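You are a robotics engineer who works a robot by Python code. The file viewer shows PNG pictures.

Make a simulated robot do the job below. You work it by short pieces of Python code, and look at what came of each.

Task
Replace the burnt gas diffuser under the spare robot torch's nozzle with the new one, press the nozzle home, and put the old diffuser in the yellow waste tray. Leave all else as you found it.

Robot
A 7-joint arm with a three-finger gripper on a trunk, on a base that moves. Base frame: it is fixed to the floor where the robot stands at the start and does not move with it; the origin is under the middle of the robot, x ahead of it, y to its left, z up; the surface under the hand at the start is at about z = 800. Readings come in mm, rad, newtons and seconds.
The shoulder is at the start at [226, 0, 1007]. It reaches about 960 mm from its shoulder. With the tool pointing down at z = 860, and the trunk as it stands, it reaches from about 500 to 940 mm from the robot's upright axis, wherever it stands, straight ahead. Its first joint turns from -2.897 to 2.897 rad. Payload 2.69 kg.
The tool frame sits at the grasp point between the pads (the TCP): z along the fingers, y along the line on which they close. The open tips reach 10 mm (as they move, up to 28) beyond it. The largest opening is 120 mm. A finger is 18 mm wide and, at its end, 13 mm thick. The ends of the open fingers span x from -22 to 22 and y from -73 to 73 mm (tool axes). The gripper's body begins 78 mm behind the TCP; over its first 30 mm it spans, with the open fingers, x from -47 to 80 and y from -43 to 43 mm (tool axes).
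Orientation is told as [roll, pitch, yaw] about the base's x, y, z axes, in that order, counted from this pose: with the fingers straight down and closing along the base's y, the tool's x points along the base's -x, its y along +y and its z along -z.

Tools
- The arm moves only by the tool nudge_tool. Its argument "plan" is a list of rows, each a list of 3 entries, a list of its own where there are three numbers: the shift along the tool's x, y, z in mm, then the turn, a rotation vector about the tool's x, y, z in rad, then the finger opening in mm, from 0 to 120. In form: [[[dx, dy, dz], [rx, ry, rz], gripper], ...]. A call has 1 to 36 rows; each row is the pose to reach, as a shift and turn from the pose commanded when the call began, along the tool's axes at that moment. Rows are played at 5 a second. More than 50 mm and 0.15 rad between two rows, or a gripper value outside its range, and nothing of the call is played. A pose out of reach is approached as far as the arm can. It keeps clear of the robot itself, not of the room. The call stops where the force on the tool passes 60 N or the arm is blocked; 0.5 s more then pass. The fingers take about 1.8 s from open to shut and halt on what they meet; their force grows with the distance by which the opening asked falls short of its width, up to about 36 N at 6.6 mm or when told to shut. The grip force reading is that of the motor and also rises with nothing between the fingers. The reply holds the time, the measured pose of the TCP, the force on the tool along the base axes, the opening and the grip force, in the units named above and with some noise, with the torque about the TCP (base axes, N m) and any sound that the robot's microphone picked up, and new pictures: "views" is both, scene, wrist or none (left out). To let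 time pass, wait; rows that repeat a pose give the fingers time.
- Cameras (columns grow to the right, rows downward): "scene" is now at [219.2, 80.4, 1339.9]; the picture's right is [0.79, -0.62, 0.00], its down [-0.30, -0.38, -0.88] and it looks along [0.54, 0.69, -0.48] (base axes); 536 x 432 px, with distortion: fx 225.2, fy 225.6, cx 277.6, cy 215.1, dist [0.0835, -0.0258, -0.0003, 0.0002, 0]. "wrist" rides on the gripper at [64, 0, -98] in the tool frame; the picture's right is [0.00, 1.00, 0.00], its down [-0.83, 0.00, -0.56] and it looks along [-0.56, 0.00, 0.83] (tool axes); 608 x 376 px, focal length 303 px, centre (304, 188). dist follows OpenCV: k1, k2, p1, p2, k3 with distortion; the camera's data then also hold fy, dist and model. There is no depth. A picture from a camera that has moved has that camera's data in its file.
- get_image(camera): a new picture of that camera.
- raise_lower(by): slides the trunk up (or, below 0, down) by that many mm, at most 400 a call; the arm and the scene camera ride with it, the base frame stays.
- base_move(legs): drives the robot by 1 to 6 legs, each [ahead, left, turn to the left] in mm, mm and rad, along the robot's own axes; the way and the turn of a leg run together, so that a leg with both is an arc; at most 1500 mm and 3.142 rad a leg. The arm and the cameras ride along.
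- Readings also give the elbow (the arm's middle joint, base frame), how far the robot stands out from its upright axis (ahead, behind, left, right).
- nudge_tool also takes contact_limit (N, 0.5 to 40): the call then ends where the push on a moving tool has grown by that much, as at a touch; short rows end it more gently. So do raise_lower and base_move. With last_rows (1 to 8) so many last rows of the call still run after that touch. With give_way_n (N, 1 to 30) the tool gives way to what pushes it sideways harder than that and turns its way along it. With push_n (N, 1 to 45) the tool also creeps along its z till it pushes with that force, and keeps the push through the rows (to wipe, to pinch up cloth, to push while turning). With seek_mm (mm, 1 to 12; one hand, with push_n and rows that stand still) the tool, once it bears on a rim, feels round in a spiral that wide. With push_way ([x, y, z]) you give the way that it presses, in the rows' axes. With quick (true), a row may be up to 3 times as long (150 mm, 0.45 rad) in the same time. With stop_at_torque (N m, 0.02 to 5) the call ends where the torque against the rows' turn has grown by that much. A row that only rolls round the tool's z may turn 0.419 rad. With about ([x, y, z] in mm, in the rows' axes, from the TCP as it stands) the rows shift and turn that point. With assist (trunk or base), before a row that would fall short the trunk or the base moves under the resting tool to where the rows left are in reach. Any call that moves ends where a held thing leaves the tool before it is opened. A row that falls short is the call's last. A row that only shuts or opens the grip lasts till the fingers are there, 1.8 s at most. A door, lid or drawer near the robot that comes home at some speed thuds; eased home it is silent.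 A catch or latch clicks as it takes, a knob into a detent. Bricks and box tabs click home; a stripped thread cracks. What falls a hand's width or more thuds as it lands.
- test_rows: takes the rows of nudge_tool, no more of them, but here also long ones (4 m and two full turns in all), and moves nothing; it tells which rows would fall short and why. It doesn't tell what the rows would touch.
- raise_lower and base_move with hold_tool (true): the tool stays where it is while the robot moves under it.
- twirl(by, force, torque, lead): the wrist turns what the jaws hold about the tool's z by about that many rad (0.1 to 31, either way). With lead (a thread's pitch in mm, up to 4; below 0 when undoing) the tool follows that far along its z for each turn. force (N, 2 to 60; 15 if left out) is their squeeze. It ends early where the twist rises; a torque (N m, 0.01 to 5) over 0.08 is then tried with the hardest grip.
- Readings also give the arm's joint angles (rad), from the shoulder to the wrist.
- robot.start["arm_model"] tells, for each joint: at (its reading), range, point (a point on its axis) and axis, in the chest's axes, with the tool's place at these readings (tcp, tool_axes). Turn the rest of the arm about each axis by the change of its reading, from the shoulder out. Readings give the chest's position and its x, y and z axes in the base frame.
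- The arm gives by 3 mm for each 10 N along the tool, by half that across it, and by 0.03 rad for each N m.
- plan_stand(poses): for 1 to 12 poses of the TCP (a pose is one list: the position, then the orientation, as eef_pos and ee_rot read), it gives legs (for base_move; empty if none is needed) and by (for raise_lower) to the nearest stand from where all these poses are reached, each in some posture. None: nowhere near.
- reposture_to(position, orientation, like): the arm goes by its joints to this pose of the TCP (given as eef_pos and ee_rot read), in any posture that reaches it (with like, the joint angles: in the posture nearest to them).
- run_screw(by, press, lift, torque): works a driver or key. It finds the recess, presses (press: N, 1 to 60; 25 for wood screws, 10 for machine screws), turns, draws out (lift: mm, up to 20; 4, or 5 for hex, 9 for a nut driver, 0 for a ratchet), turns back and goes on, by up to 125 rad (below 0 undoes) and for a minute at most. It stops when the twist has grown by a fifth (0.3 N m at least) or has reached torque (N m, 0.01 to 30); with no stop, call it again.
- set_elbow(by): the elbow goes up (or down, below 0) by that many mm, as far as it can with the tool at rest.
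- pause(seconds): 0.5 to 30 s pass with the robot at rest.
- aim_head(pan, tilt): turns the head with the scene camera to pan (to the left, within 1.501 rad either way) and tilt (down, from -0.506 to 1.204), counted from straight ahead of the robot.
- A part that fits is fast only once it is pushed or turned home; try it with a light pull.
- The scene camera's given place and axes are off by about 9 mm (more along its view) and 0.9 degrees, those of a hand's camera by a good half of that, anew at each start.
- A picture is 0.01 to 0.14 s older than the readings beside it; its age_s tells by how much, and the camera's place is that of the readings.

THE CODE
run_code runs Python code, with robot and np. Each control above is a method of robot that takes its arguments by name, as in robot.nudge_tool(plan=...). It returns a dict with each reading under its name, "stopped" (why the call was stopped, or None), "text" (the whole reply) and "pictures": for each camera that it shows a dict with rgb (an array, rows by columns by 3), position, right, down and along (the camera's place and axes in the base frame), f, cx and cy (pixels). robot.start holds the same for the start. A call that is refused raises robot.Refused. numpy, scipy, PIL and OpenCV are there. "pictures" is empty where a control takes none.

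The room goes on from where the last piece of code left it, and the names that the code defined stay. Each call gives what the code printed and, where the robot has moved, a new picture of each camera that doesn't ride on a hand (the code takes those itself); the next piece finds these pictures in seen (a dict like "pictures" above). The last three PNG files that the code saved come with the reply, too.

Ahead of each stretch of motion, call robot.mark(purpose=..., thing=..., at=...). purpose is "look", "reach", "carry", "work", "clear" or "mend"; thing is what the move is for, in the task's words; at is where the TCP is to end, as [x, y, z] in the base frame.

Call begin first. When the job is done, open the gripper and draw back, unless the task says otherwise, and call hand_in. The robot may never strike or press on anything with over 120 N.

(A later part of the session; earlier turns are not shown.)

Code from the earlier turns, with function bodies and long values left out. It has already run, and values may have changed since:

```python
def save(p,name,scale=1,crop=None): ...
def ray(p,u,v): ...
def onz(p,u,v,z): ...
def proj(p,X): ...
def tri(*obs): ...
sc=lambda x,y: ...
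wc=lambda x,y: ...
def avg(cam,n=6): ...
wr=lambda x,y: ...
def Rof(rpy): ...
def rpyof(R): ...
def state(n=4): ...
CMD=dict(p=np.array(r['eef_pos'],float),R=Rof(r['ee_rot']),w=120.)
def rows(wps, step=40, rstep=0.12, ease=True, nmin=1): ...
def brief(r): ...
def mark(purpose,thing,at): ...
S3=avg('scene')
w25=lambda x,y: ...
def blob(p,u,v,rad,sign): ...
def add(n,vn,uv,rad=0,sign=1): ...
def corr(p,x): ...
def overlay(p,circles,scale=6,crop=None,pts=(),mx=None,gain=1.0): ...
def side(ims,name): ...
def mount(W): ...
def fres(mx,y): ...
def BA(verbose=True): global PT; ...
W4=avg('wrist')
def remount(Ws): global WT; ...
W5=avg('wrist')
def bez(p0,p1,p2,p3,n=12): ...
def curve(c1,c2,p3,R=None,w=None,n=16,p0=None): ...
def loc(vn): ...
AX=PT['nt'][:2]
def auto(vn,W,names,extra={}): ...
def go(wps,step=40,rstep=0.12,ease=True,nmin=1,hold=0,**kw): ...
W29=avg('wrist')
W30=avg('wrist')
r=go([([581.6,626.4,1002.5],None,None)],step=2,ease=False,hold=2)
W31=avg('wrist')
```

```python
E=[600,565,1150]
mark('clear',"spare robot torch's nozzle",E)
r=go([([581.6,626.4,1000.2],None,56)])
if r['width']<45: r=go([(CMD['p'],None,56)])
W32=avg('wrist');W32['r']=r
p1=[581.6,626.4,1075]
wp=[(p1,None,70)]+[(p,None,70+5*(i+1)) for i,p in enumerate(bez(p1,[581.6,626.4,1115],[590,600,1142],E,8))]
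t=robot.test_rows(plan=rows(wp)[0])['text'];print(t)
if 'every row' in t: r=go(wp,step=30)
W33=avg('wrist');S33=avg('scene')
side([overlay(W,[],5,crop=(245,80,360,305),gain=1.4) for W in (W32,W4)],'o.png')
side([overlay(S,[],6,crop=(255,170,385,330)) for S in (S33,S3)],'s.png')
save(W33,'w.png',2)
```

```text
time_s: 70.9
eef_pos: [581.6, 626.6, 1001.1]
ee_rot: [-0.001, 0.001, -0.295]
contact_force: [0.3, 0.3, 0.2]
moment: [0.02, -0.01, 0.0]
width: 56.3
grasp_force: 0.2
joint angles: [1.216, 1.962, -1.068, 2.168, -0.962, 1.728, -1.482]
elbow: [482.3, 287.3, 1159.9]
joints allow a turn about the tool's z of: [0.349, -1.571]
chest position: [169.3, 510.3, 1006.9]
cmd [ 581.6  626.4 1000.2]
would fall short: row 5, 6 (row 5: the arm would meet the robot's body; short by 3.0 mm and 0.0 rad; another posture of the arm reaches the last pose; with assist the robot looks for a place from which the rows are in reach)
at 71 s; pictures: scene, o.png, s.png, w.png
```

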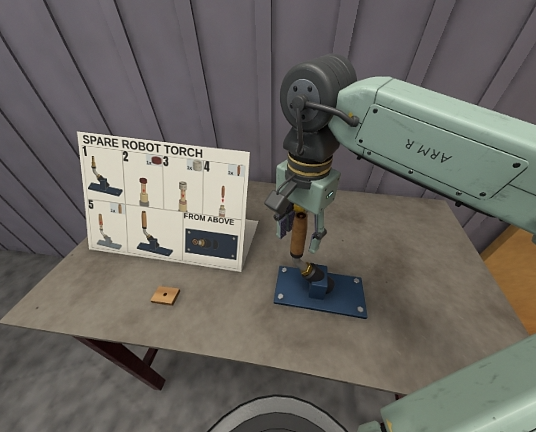

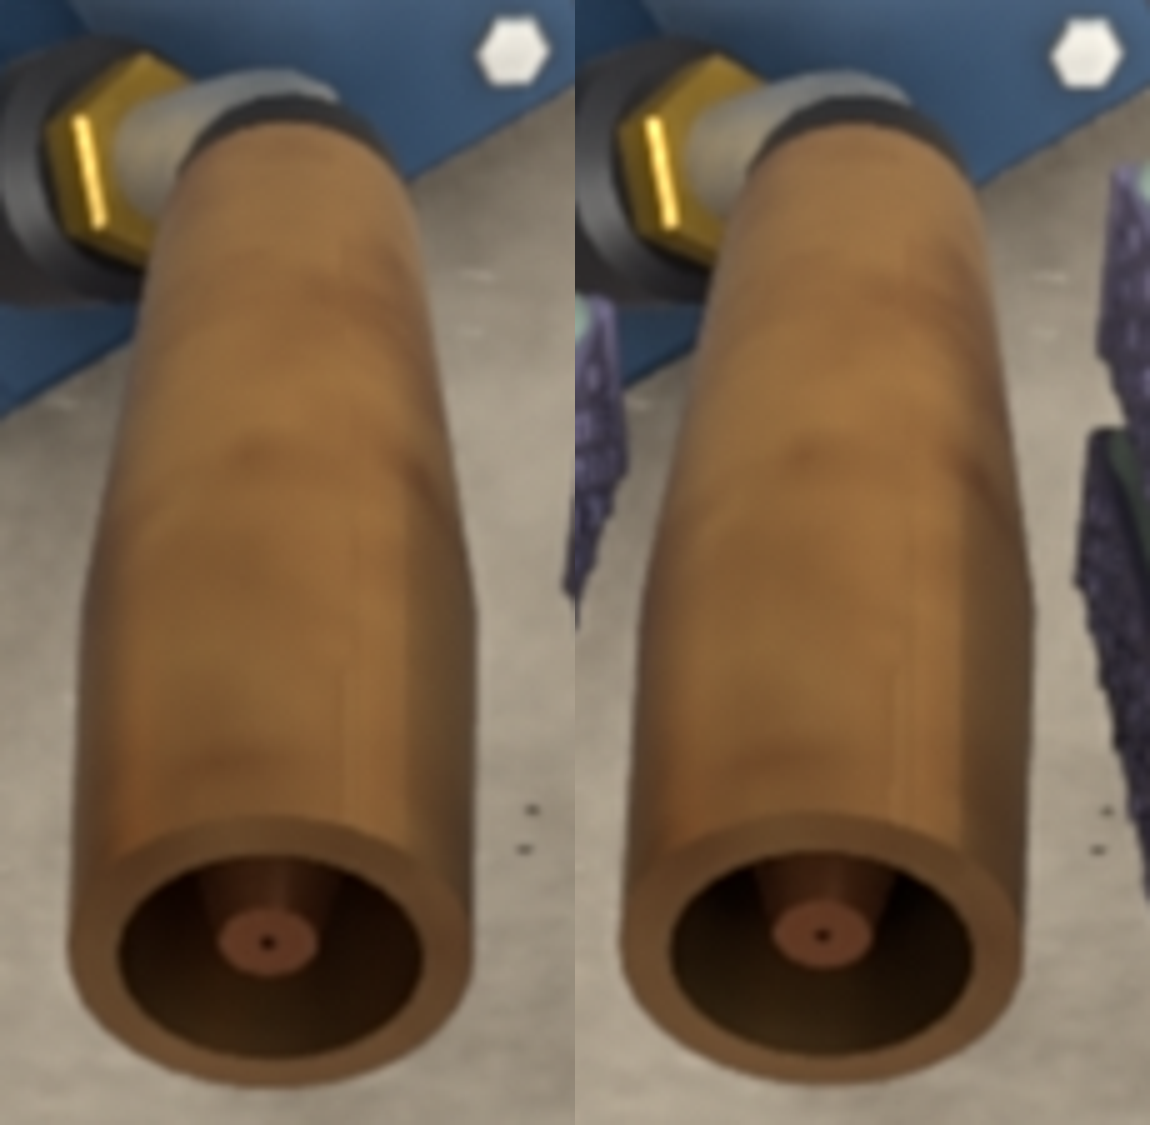

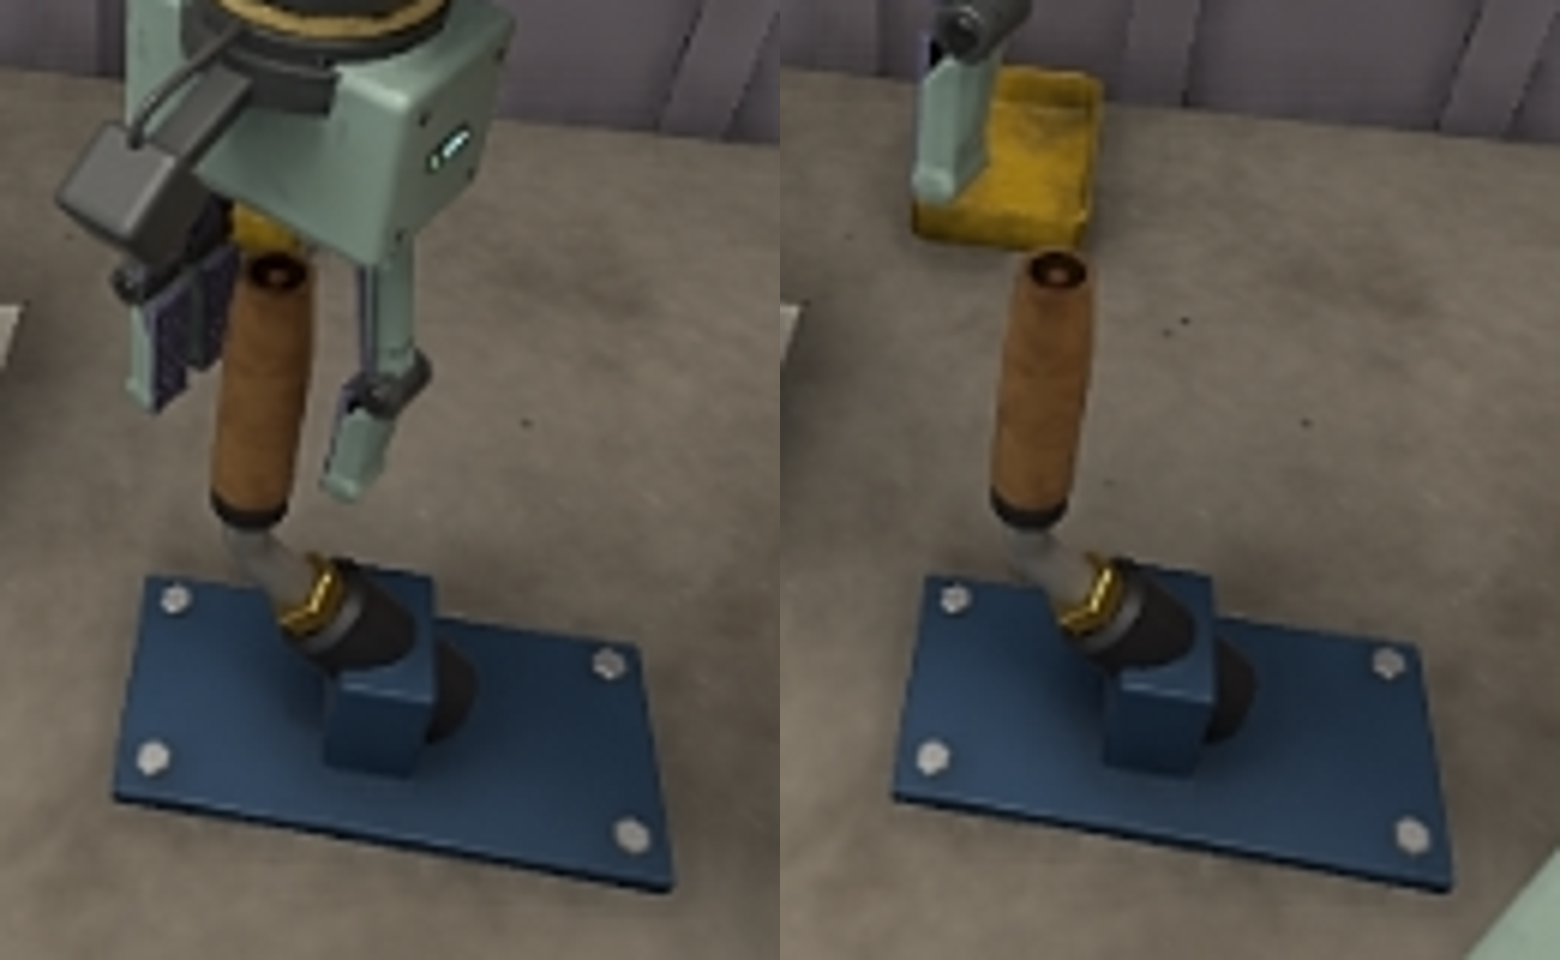

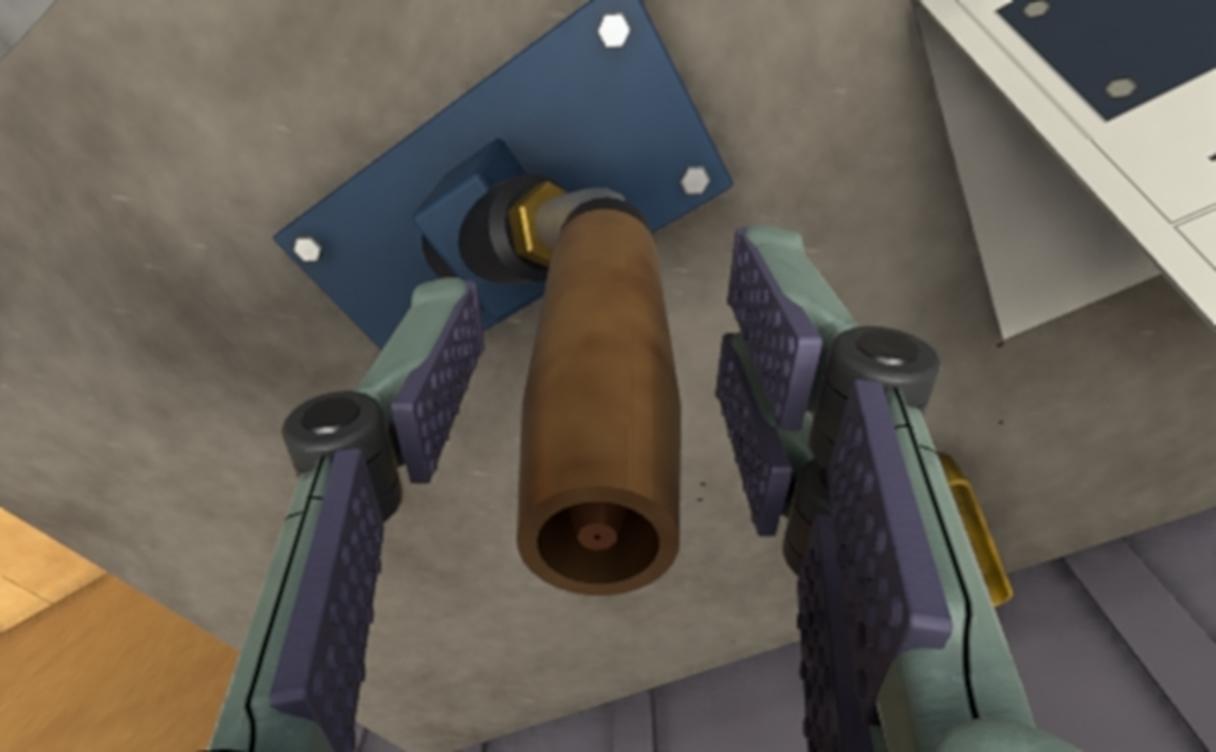

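```python
for E in ([665,570,1135],[690,560,1120],[700,560,1100]):
    wp=[(p1,None,70)]+[(p,None,70+5*(i+1)) for i,p in enumerate(bez(p1,[581.6,626.4,1105],[625,597,E[2]-6],E,8))]
    t=robot.test_rows(plan=rows(wp,30)[0])['text'];print(E,t)
    if 'every row' in t:
        mark('clear',"spare robot torch's nozzle",E);r=go(wp,step=30);break
W33=avg('wrist');S33=avg('scene')
side([overlay(S,[],6,crop=(255,170,385,330)) for S in (S33,S3)],'s.png')
save(W33,'w.png',2)
```

```text
[665, 570, 1135] every row is in reach
time_s: 73.0
eef_pos: [664.5, 569.7, 1134.8]
ee_rot: [-0.001, 0.006, -0.296]
contact_force: [-0.4, 0.5, -0.3]
moment: [-0.04, -0.02, 0.0]
width: 109.9
grasp_force: 0.1
joint angles: [1.173, 2.079, -1.007, 1.653, -0.949, 2.014, -1.812]
elbow: [477.1, 312.1, 1199.3]
joints allow a turn about the tool's z of: [0.175, -1.047]
chest position: [169.4, 510.4, 1006.7]
cmd [ 665.  570. 1135.]
at 73 s; pictures: scene, s.png, w.png
```

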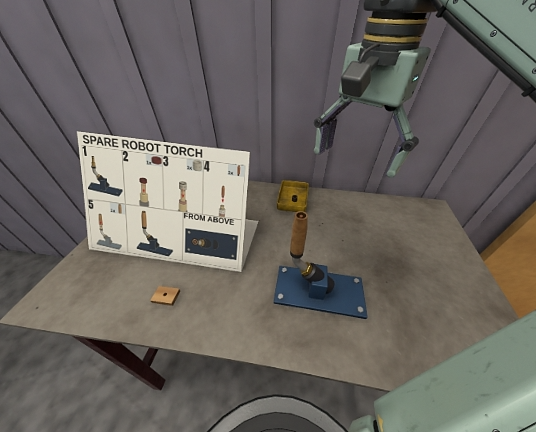

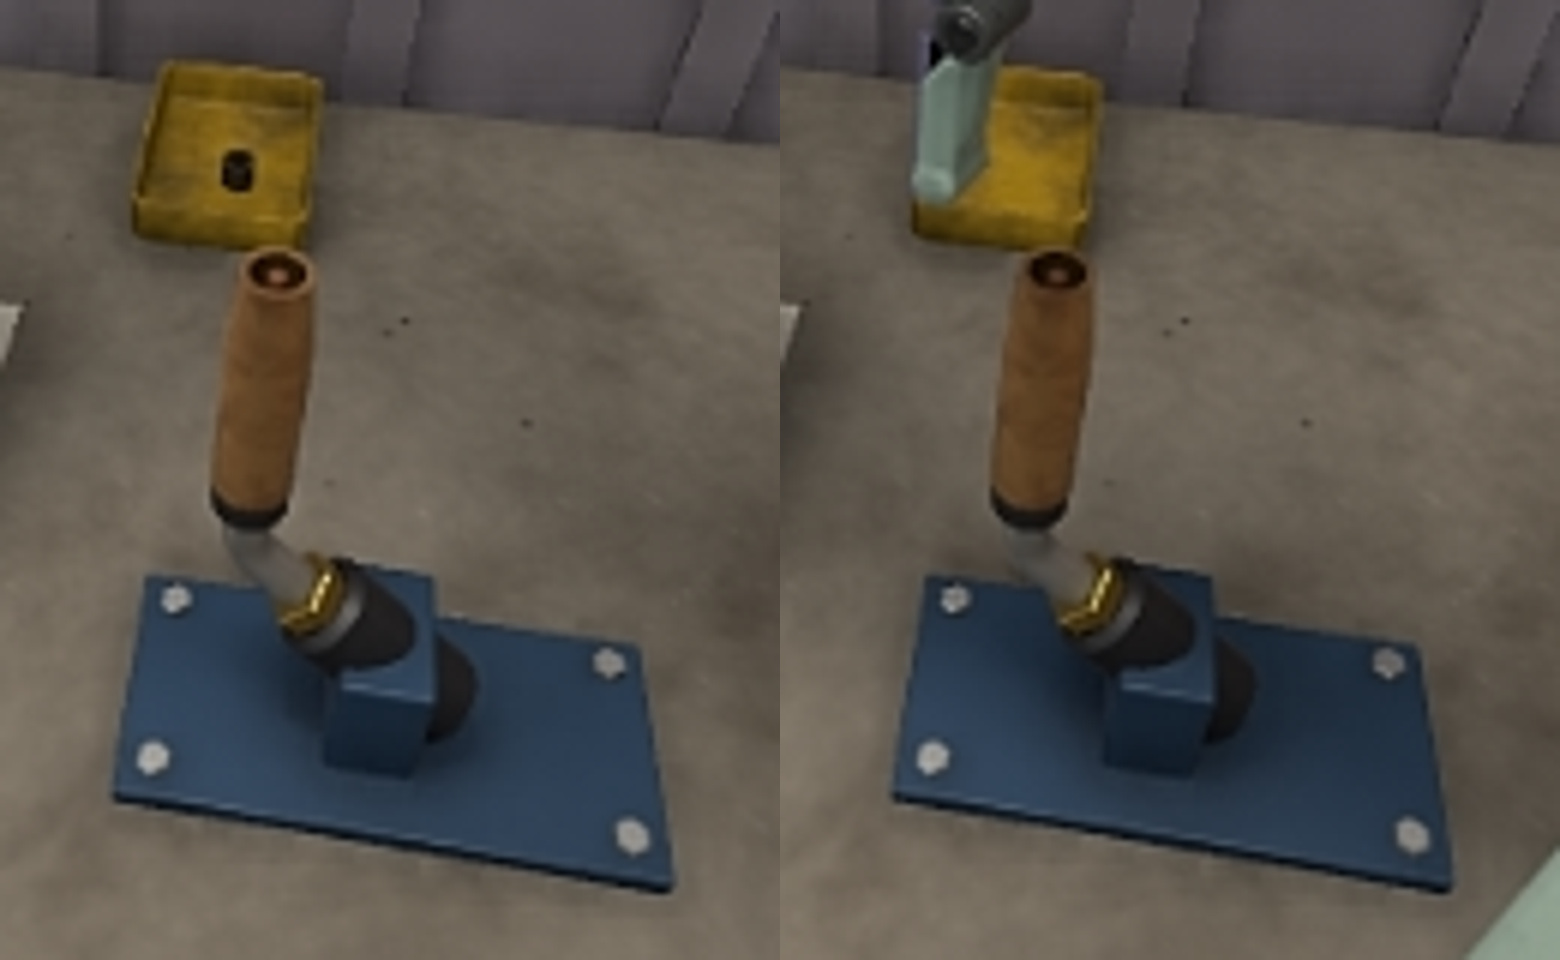

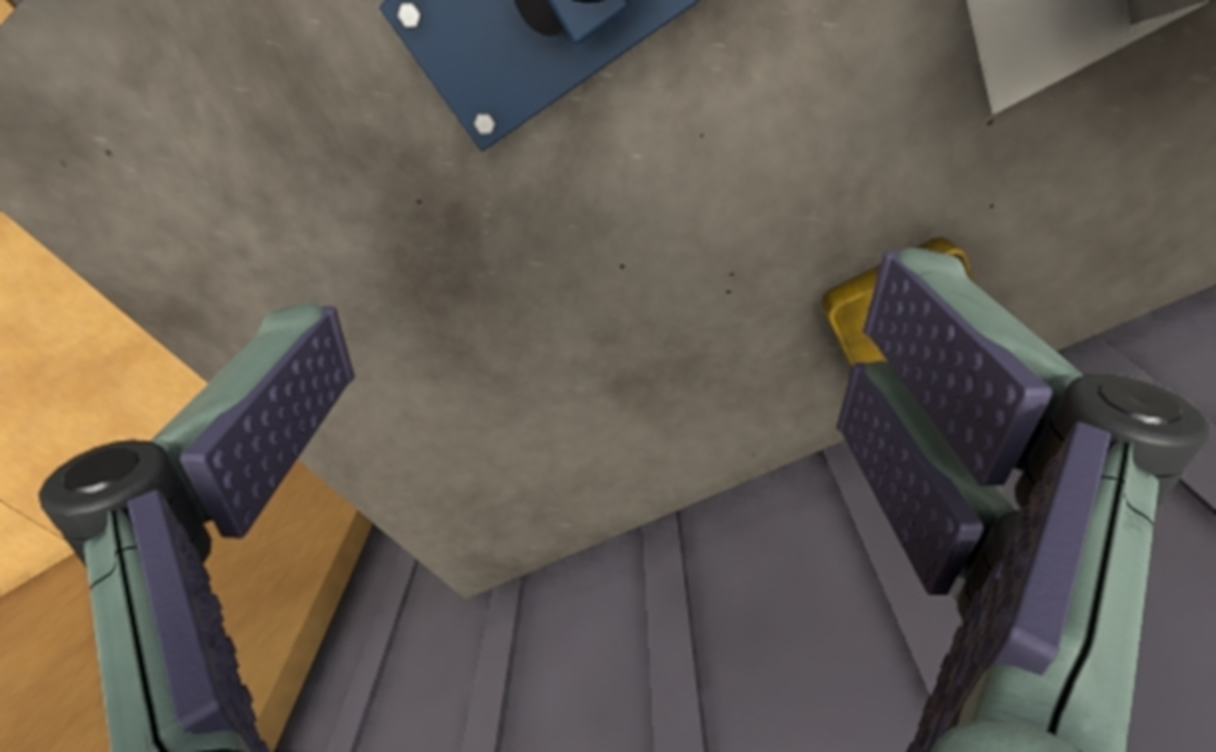

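Request:
hand_in()

```text
Handed in.
```

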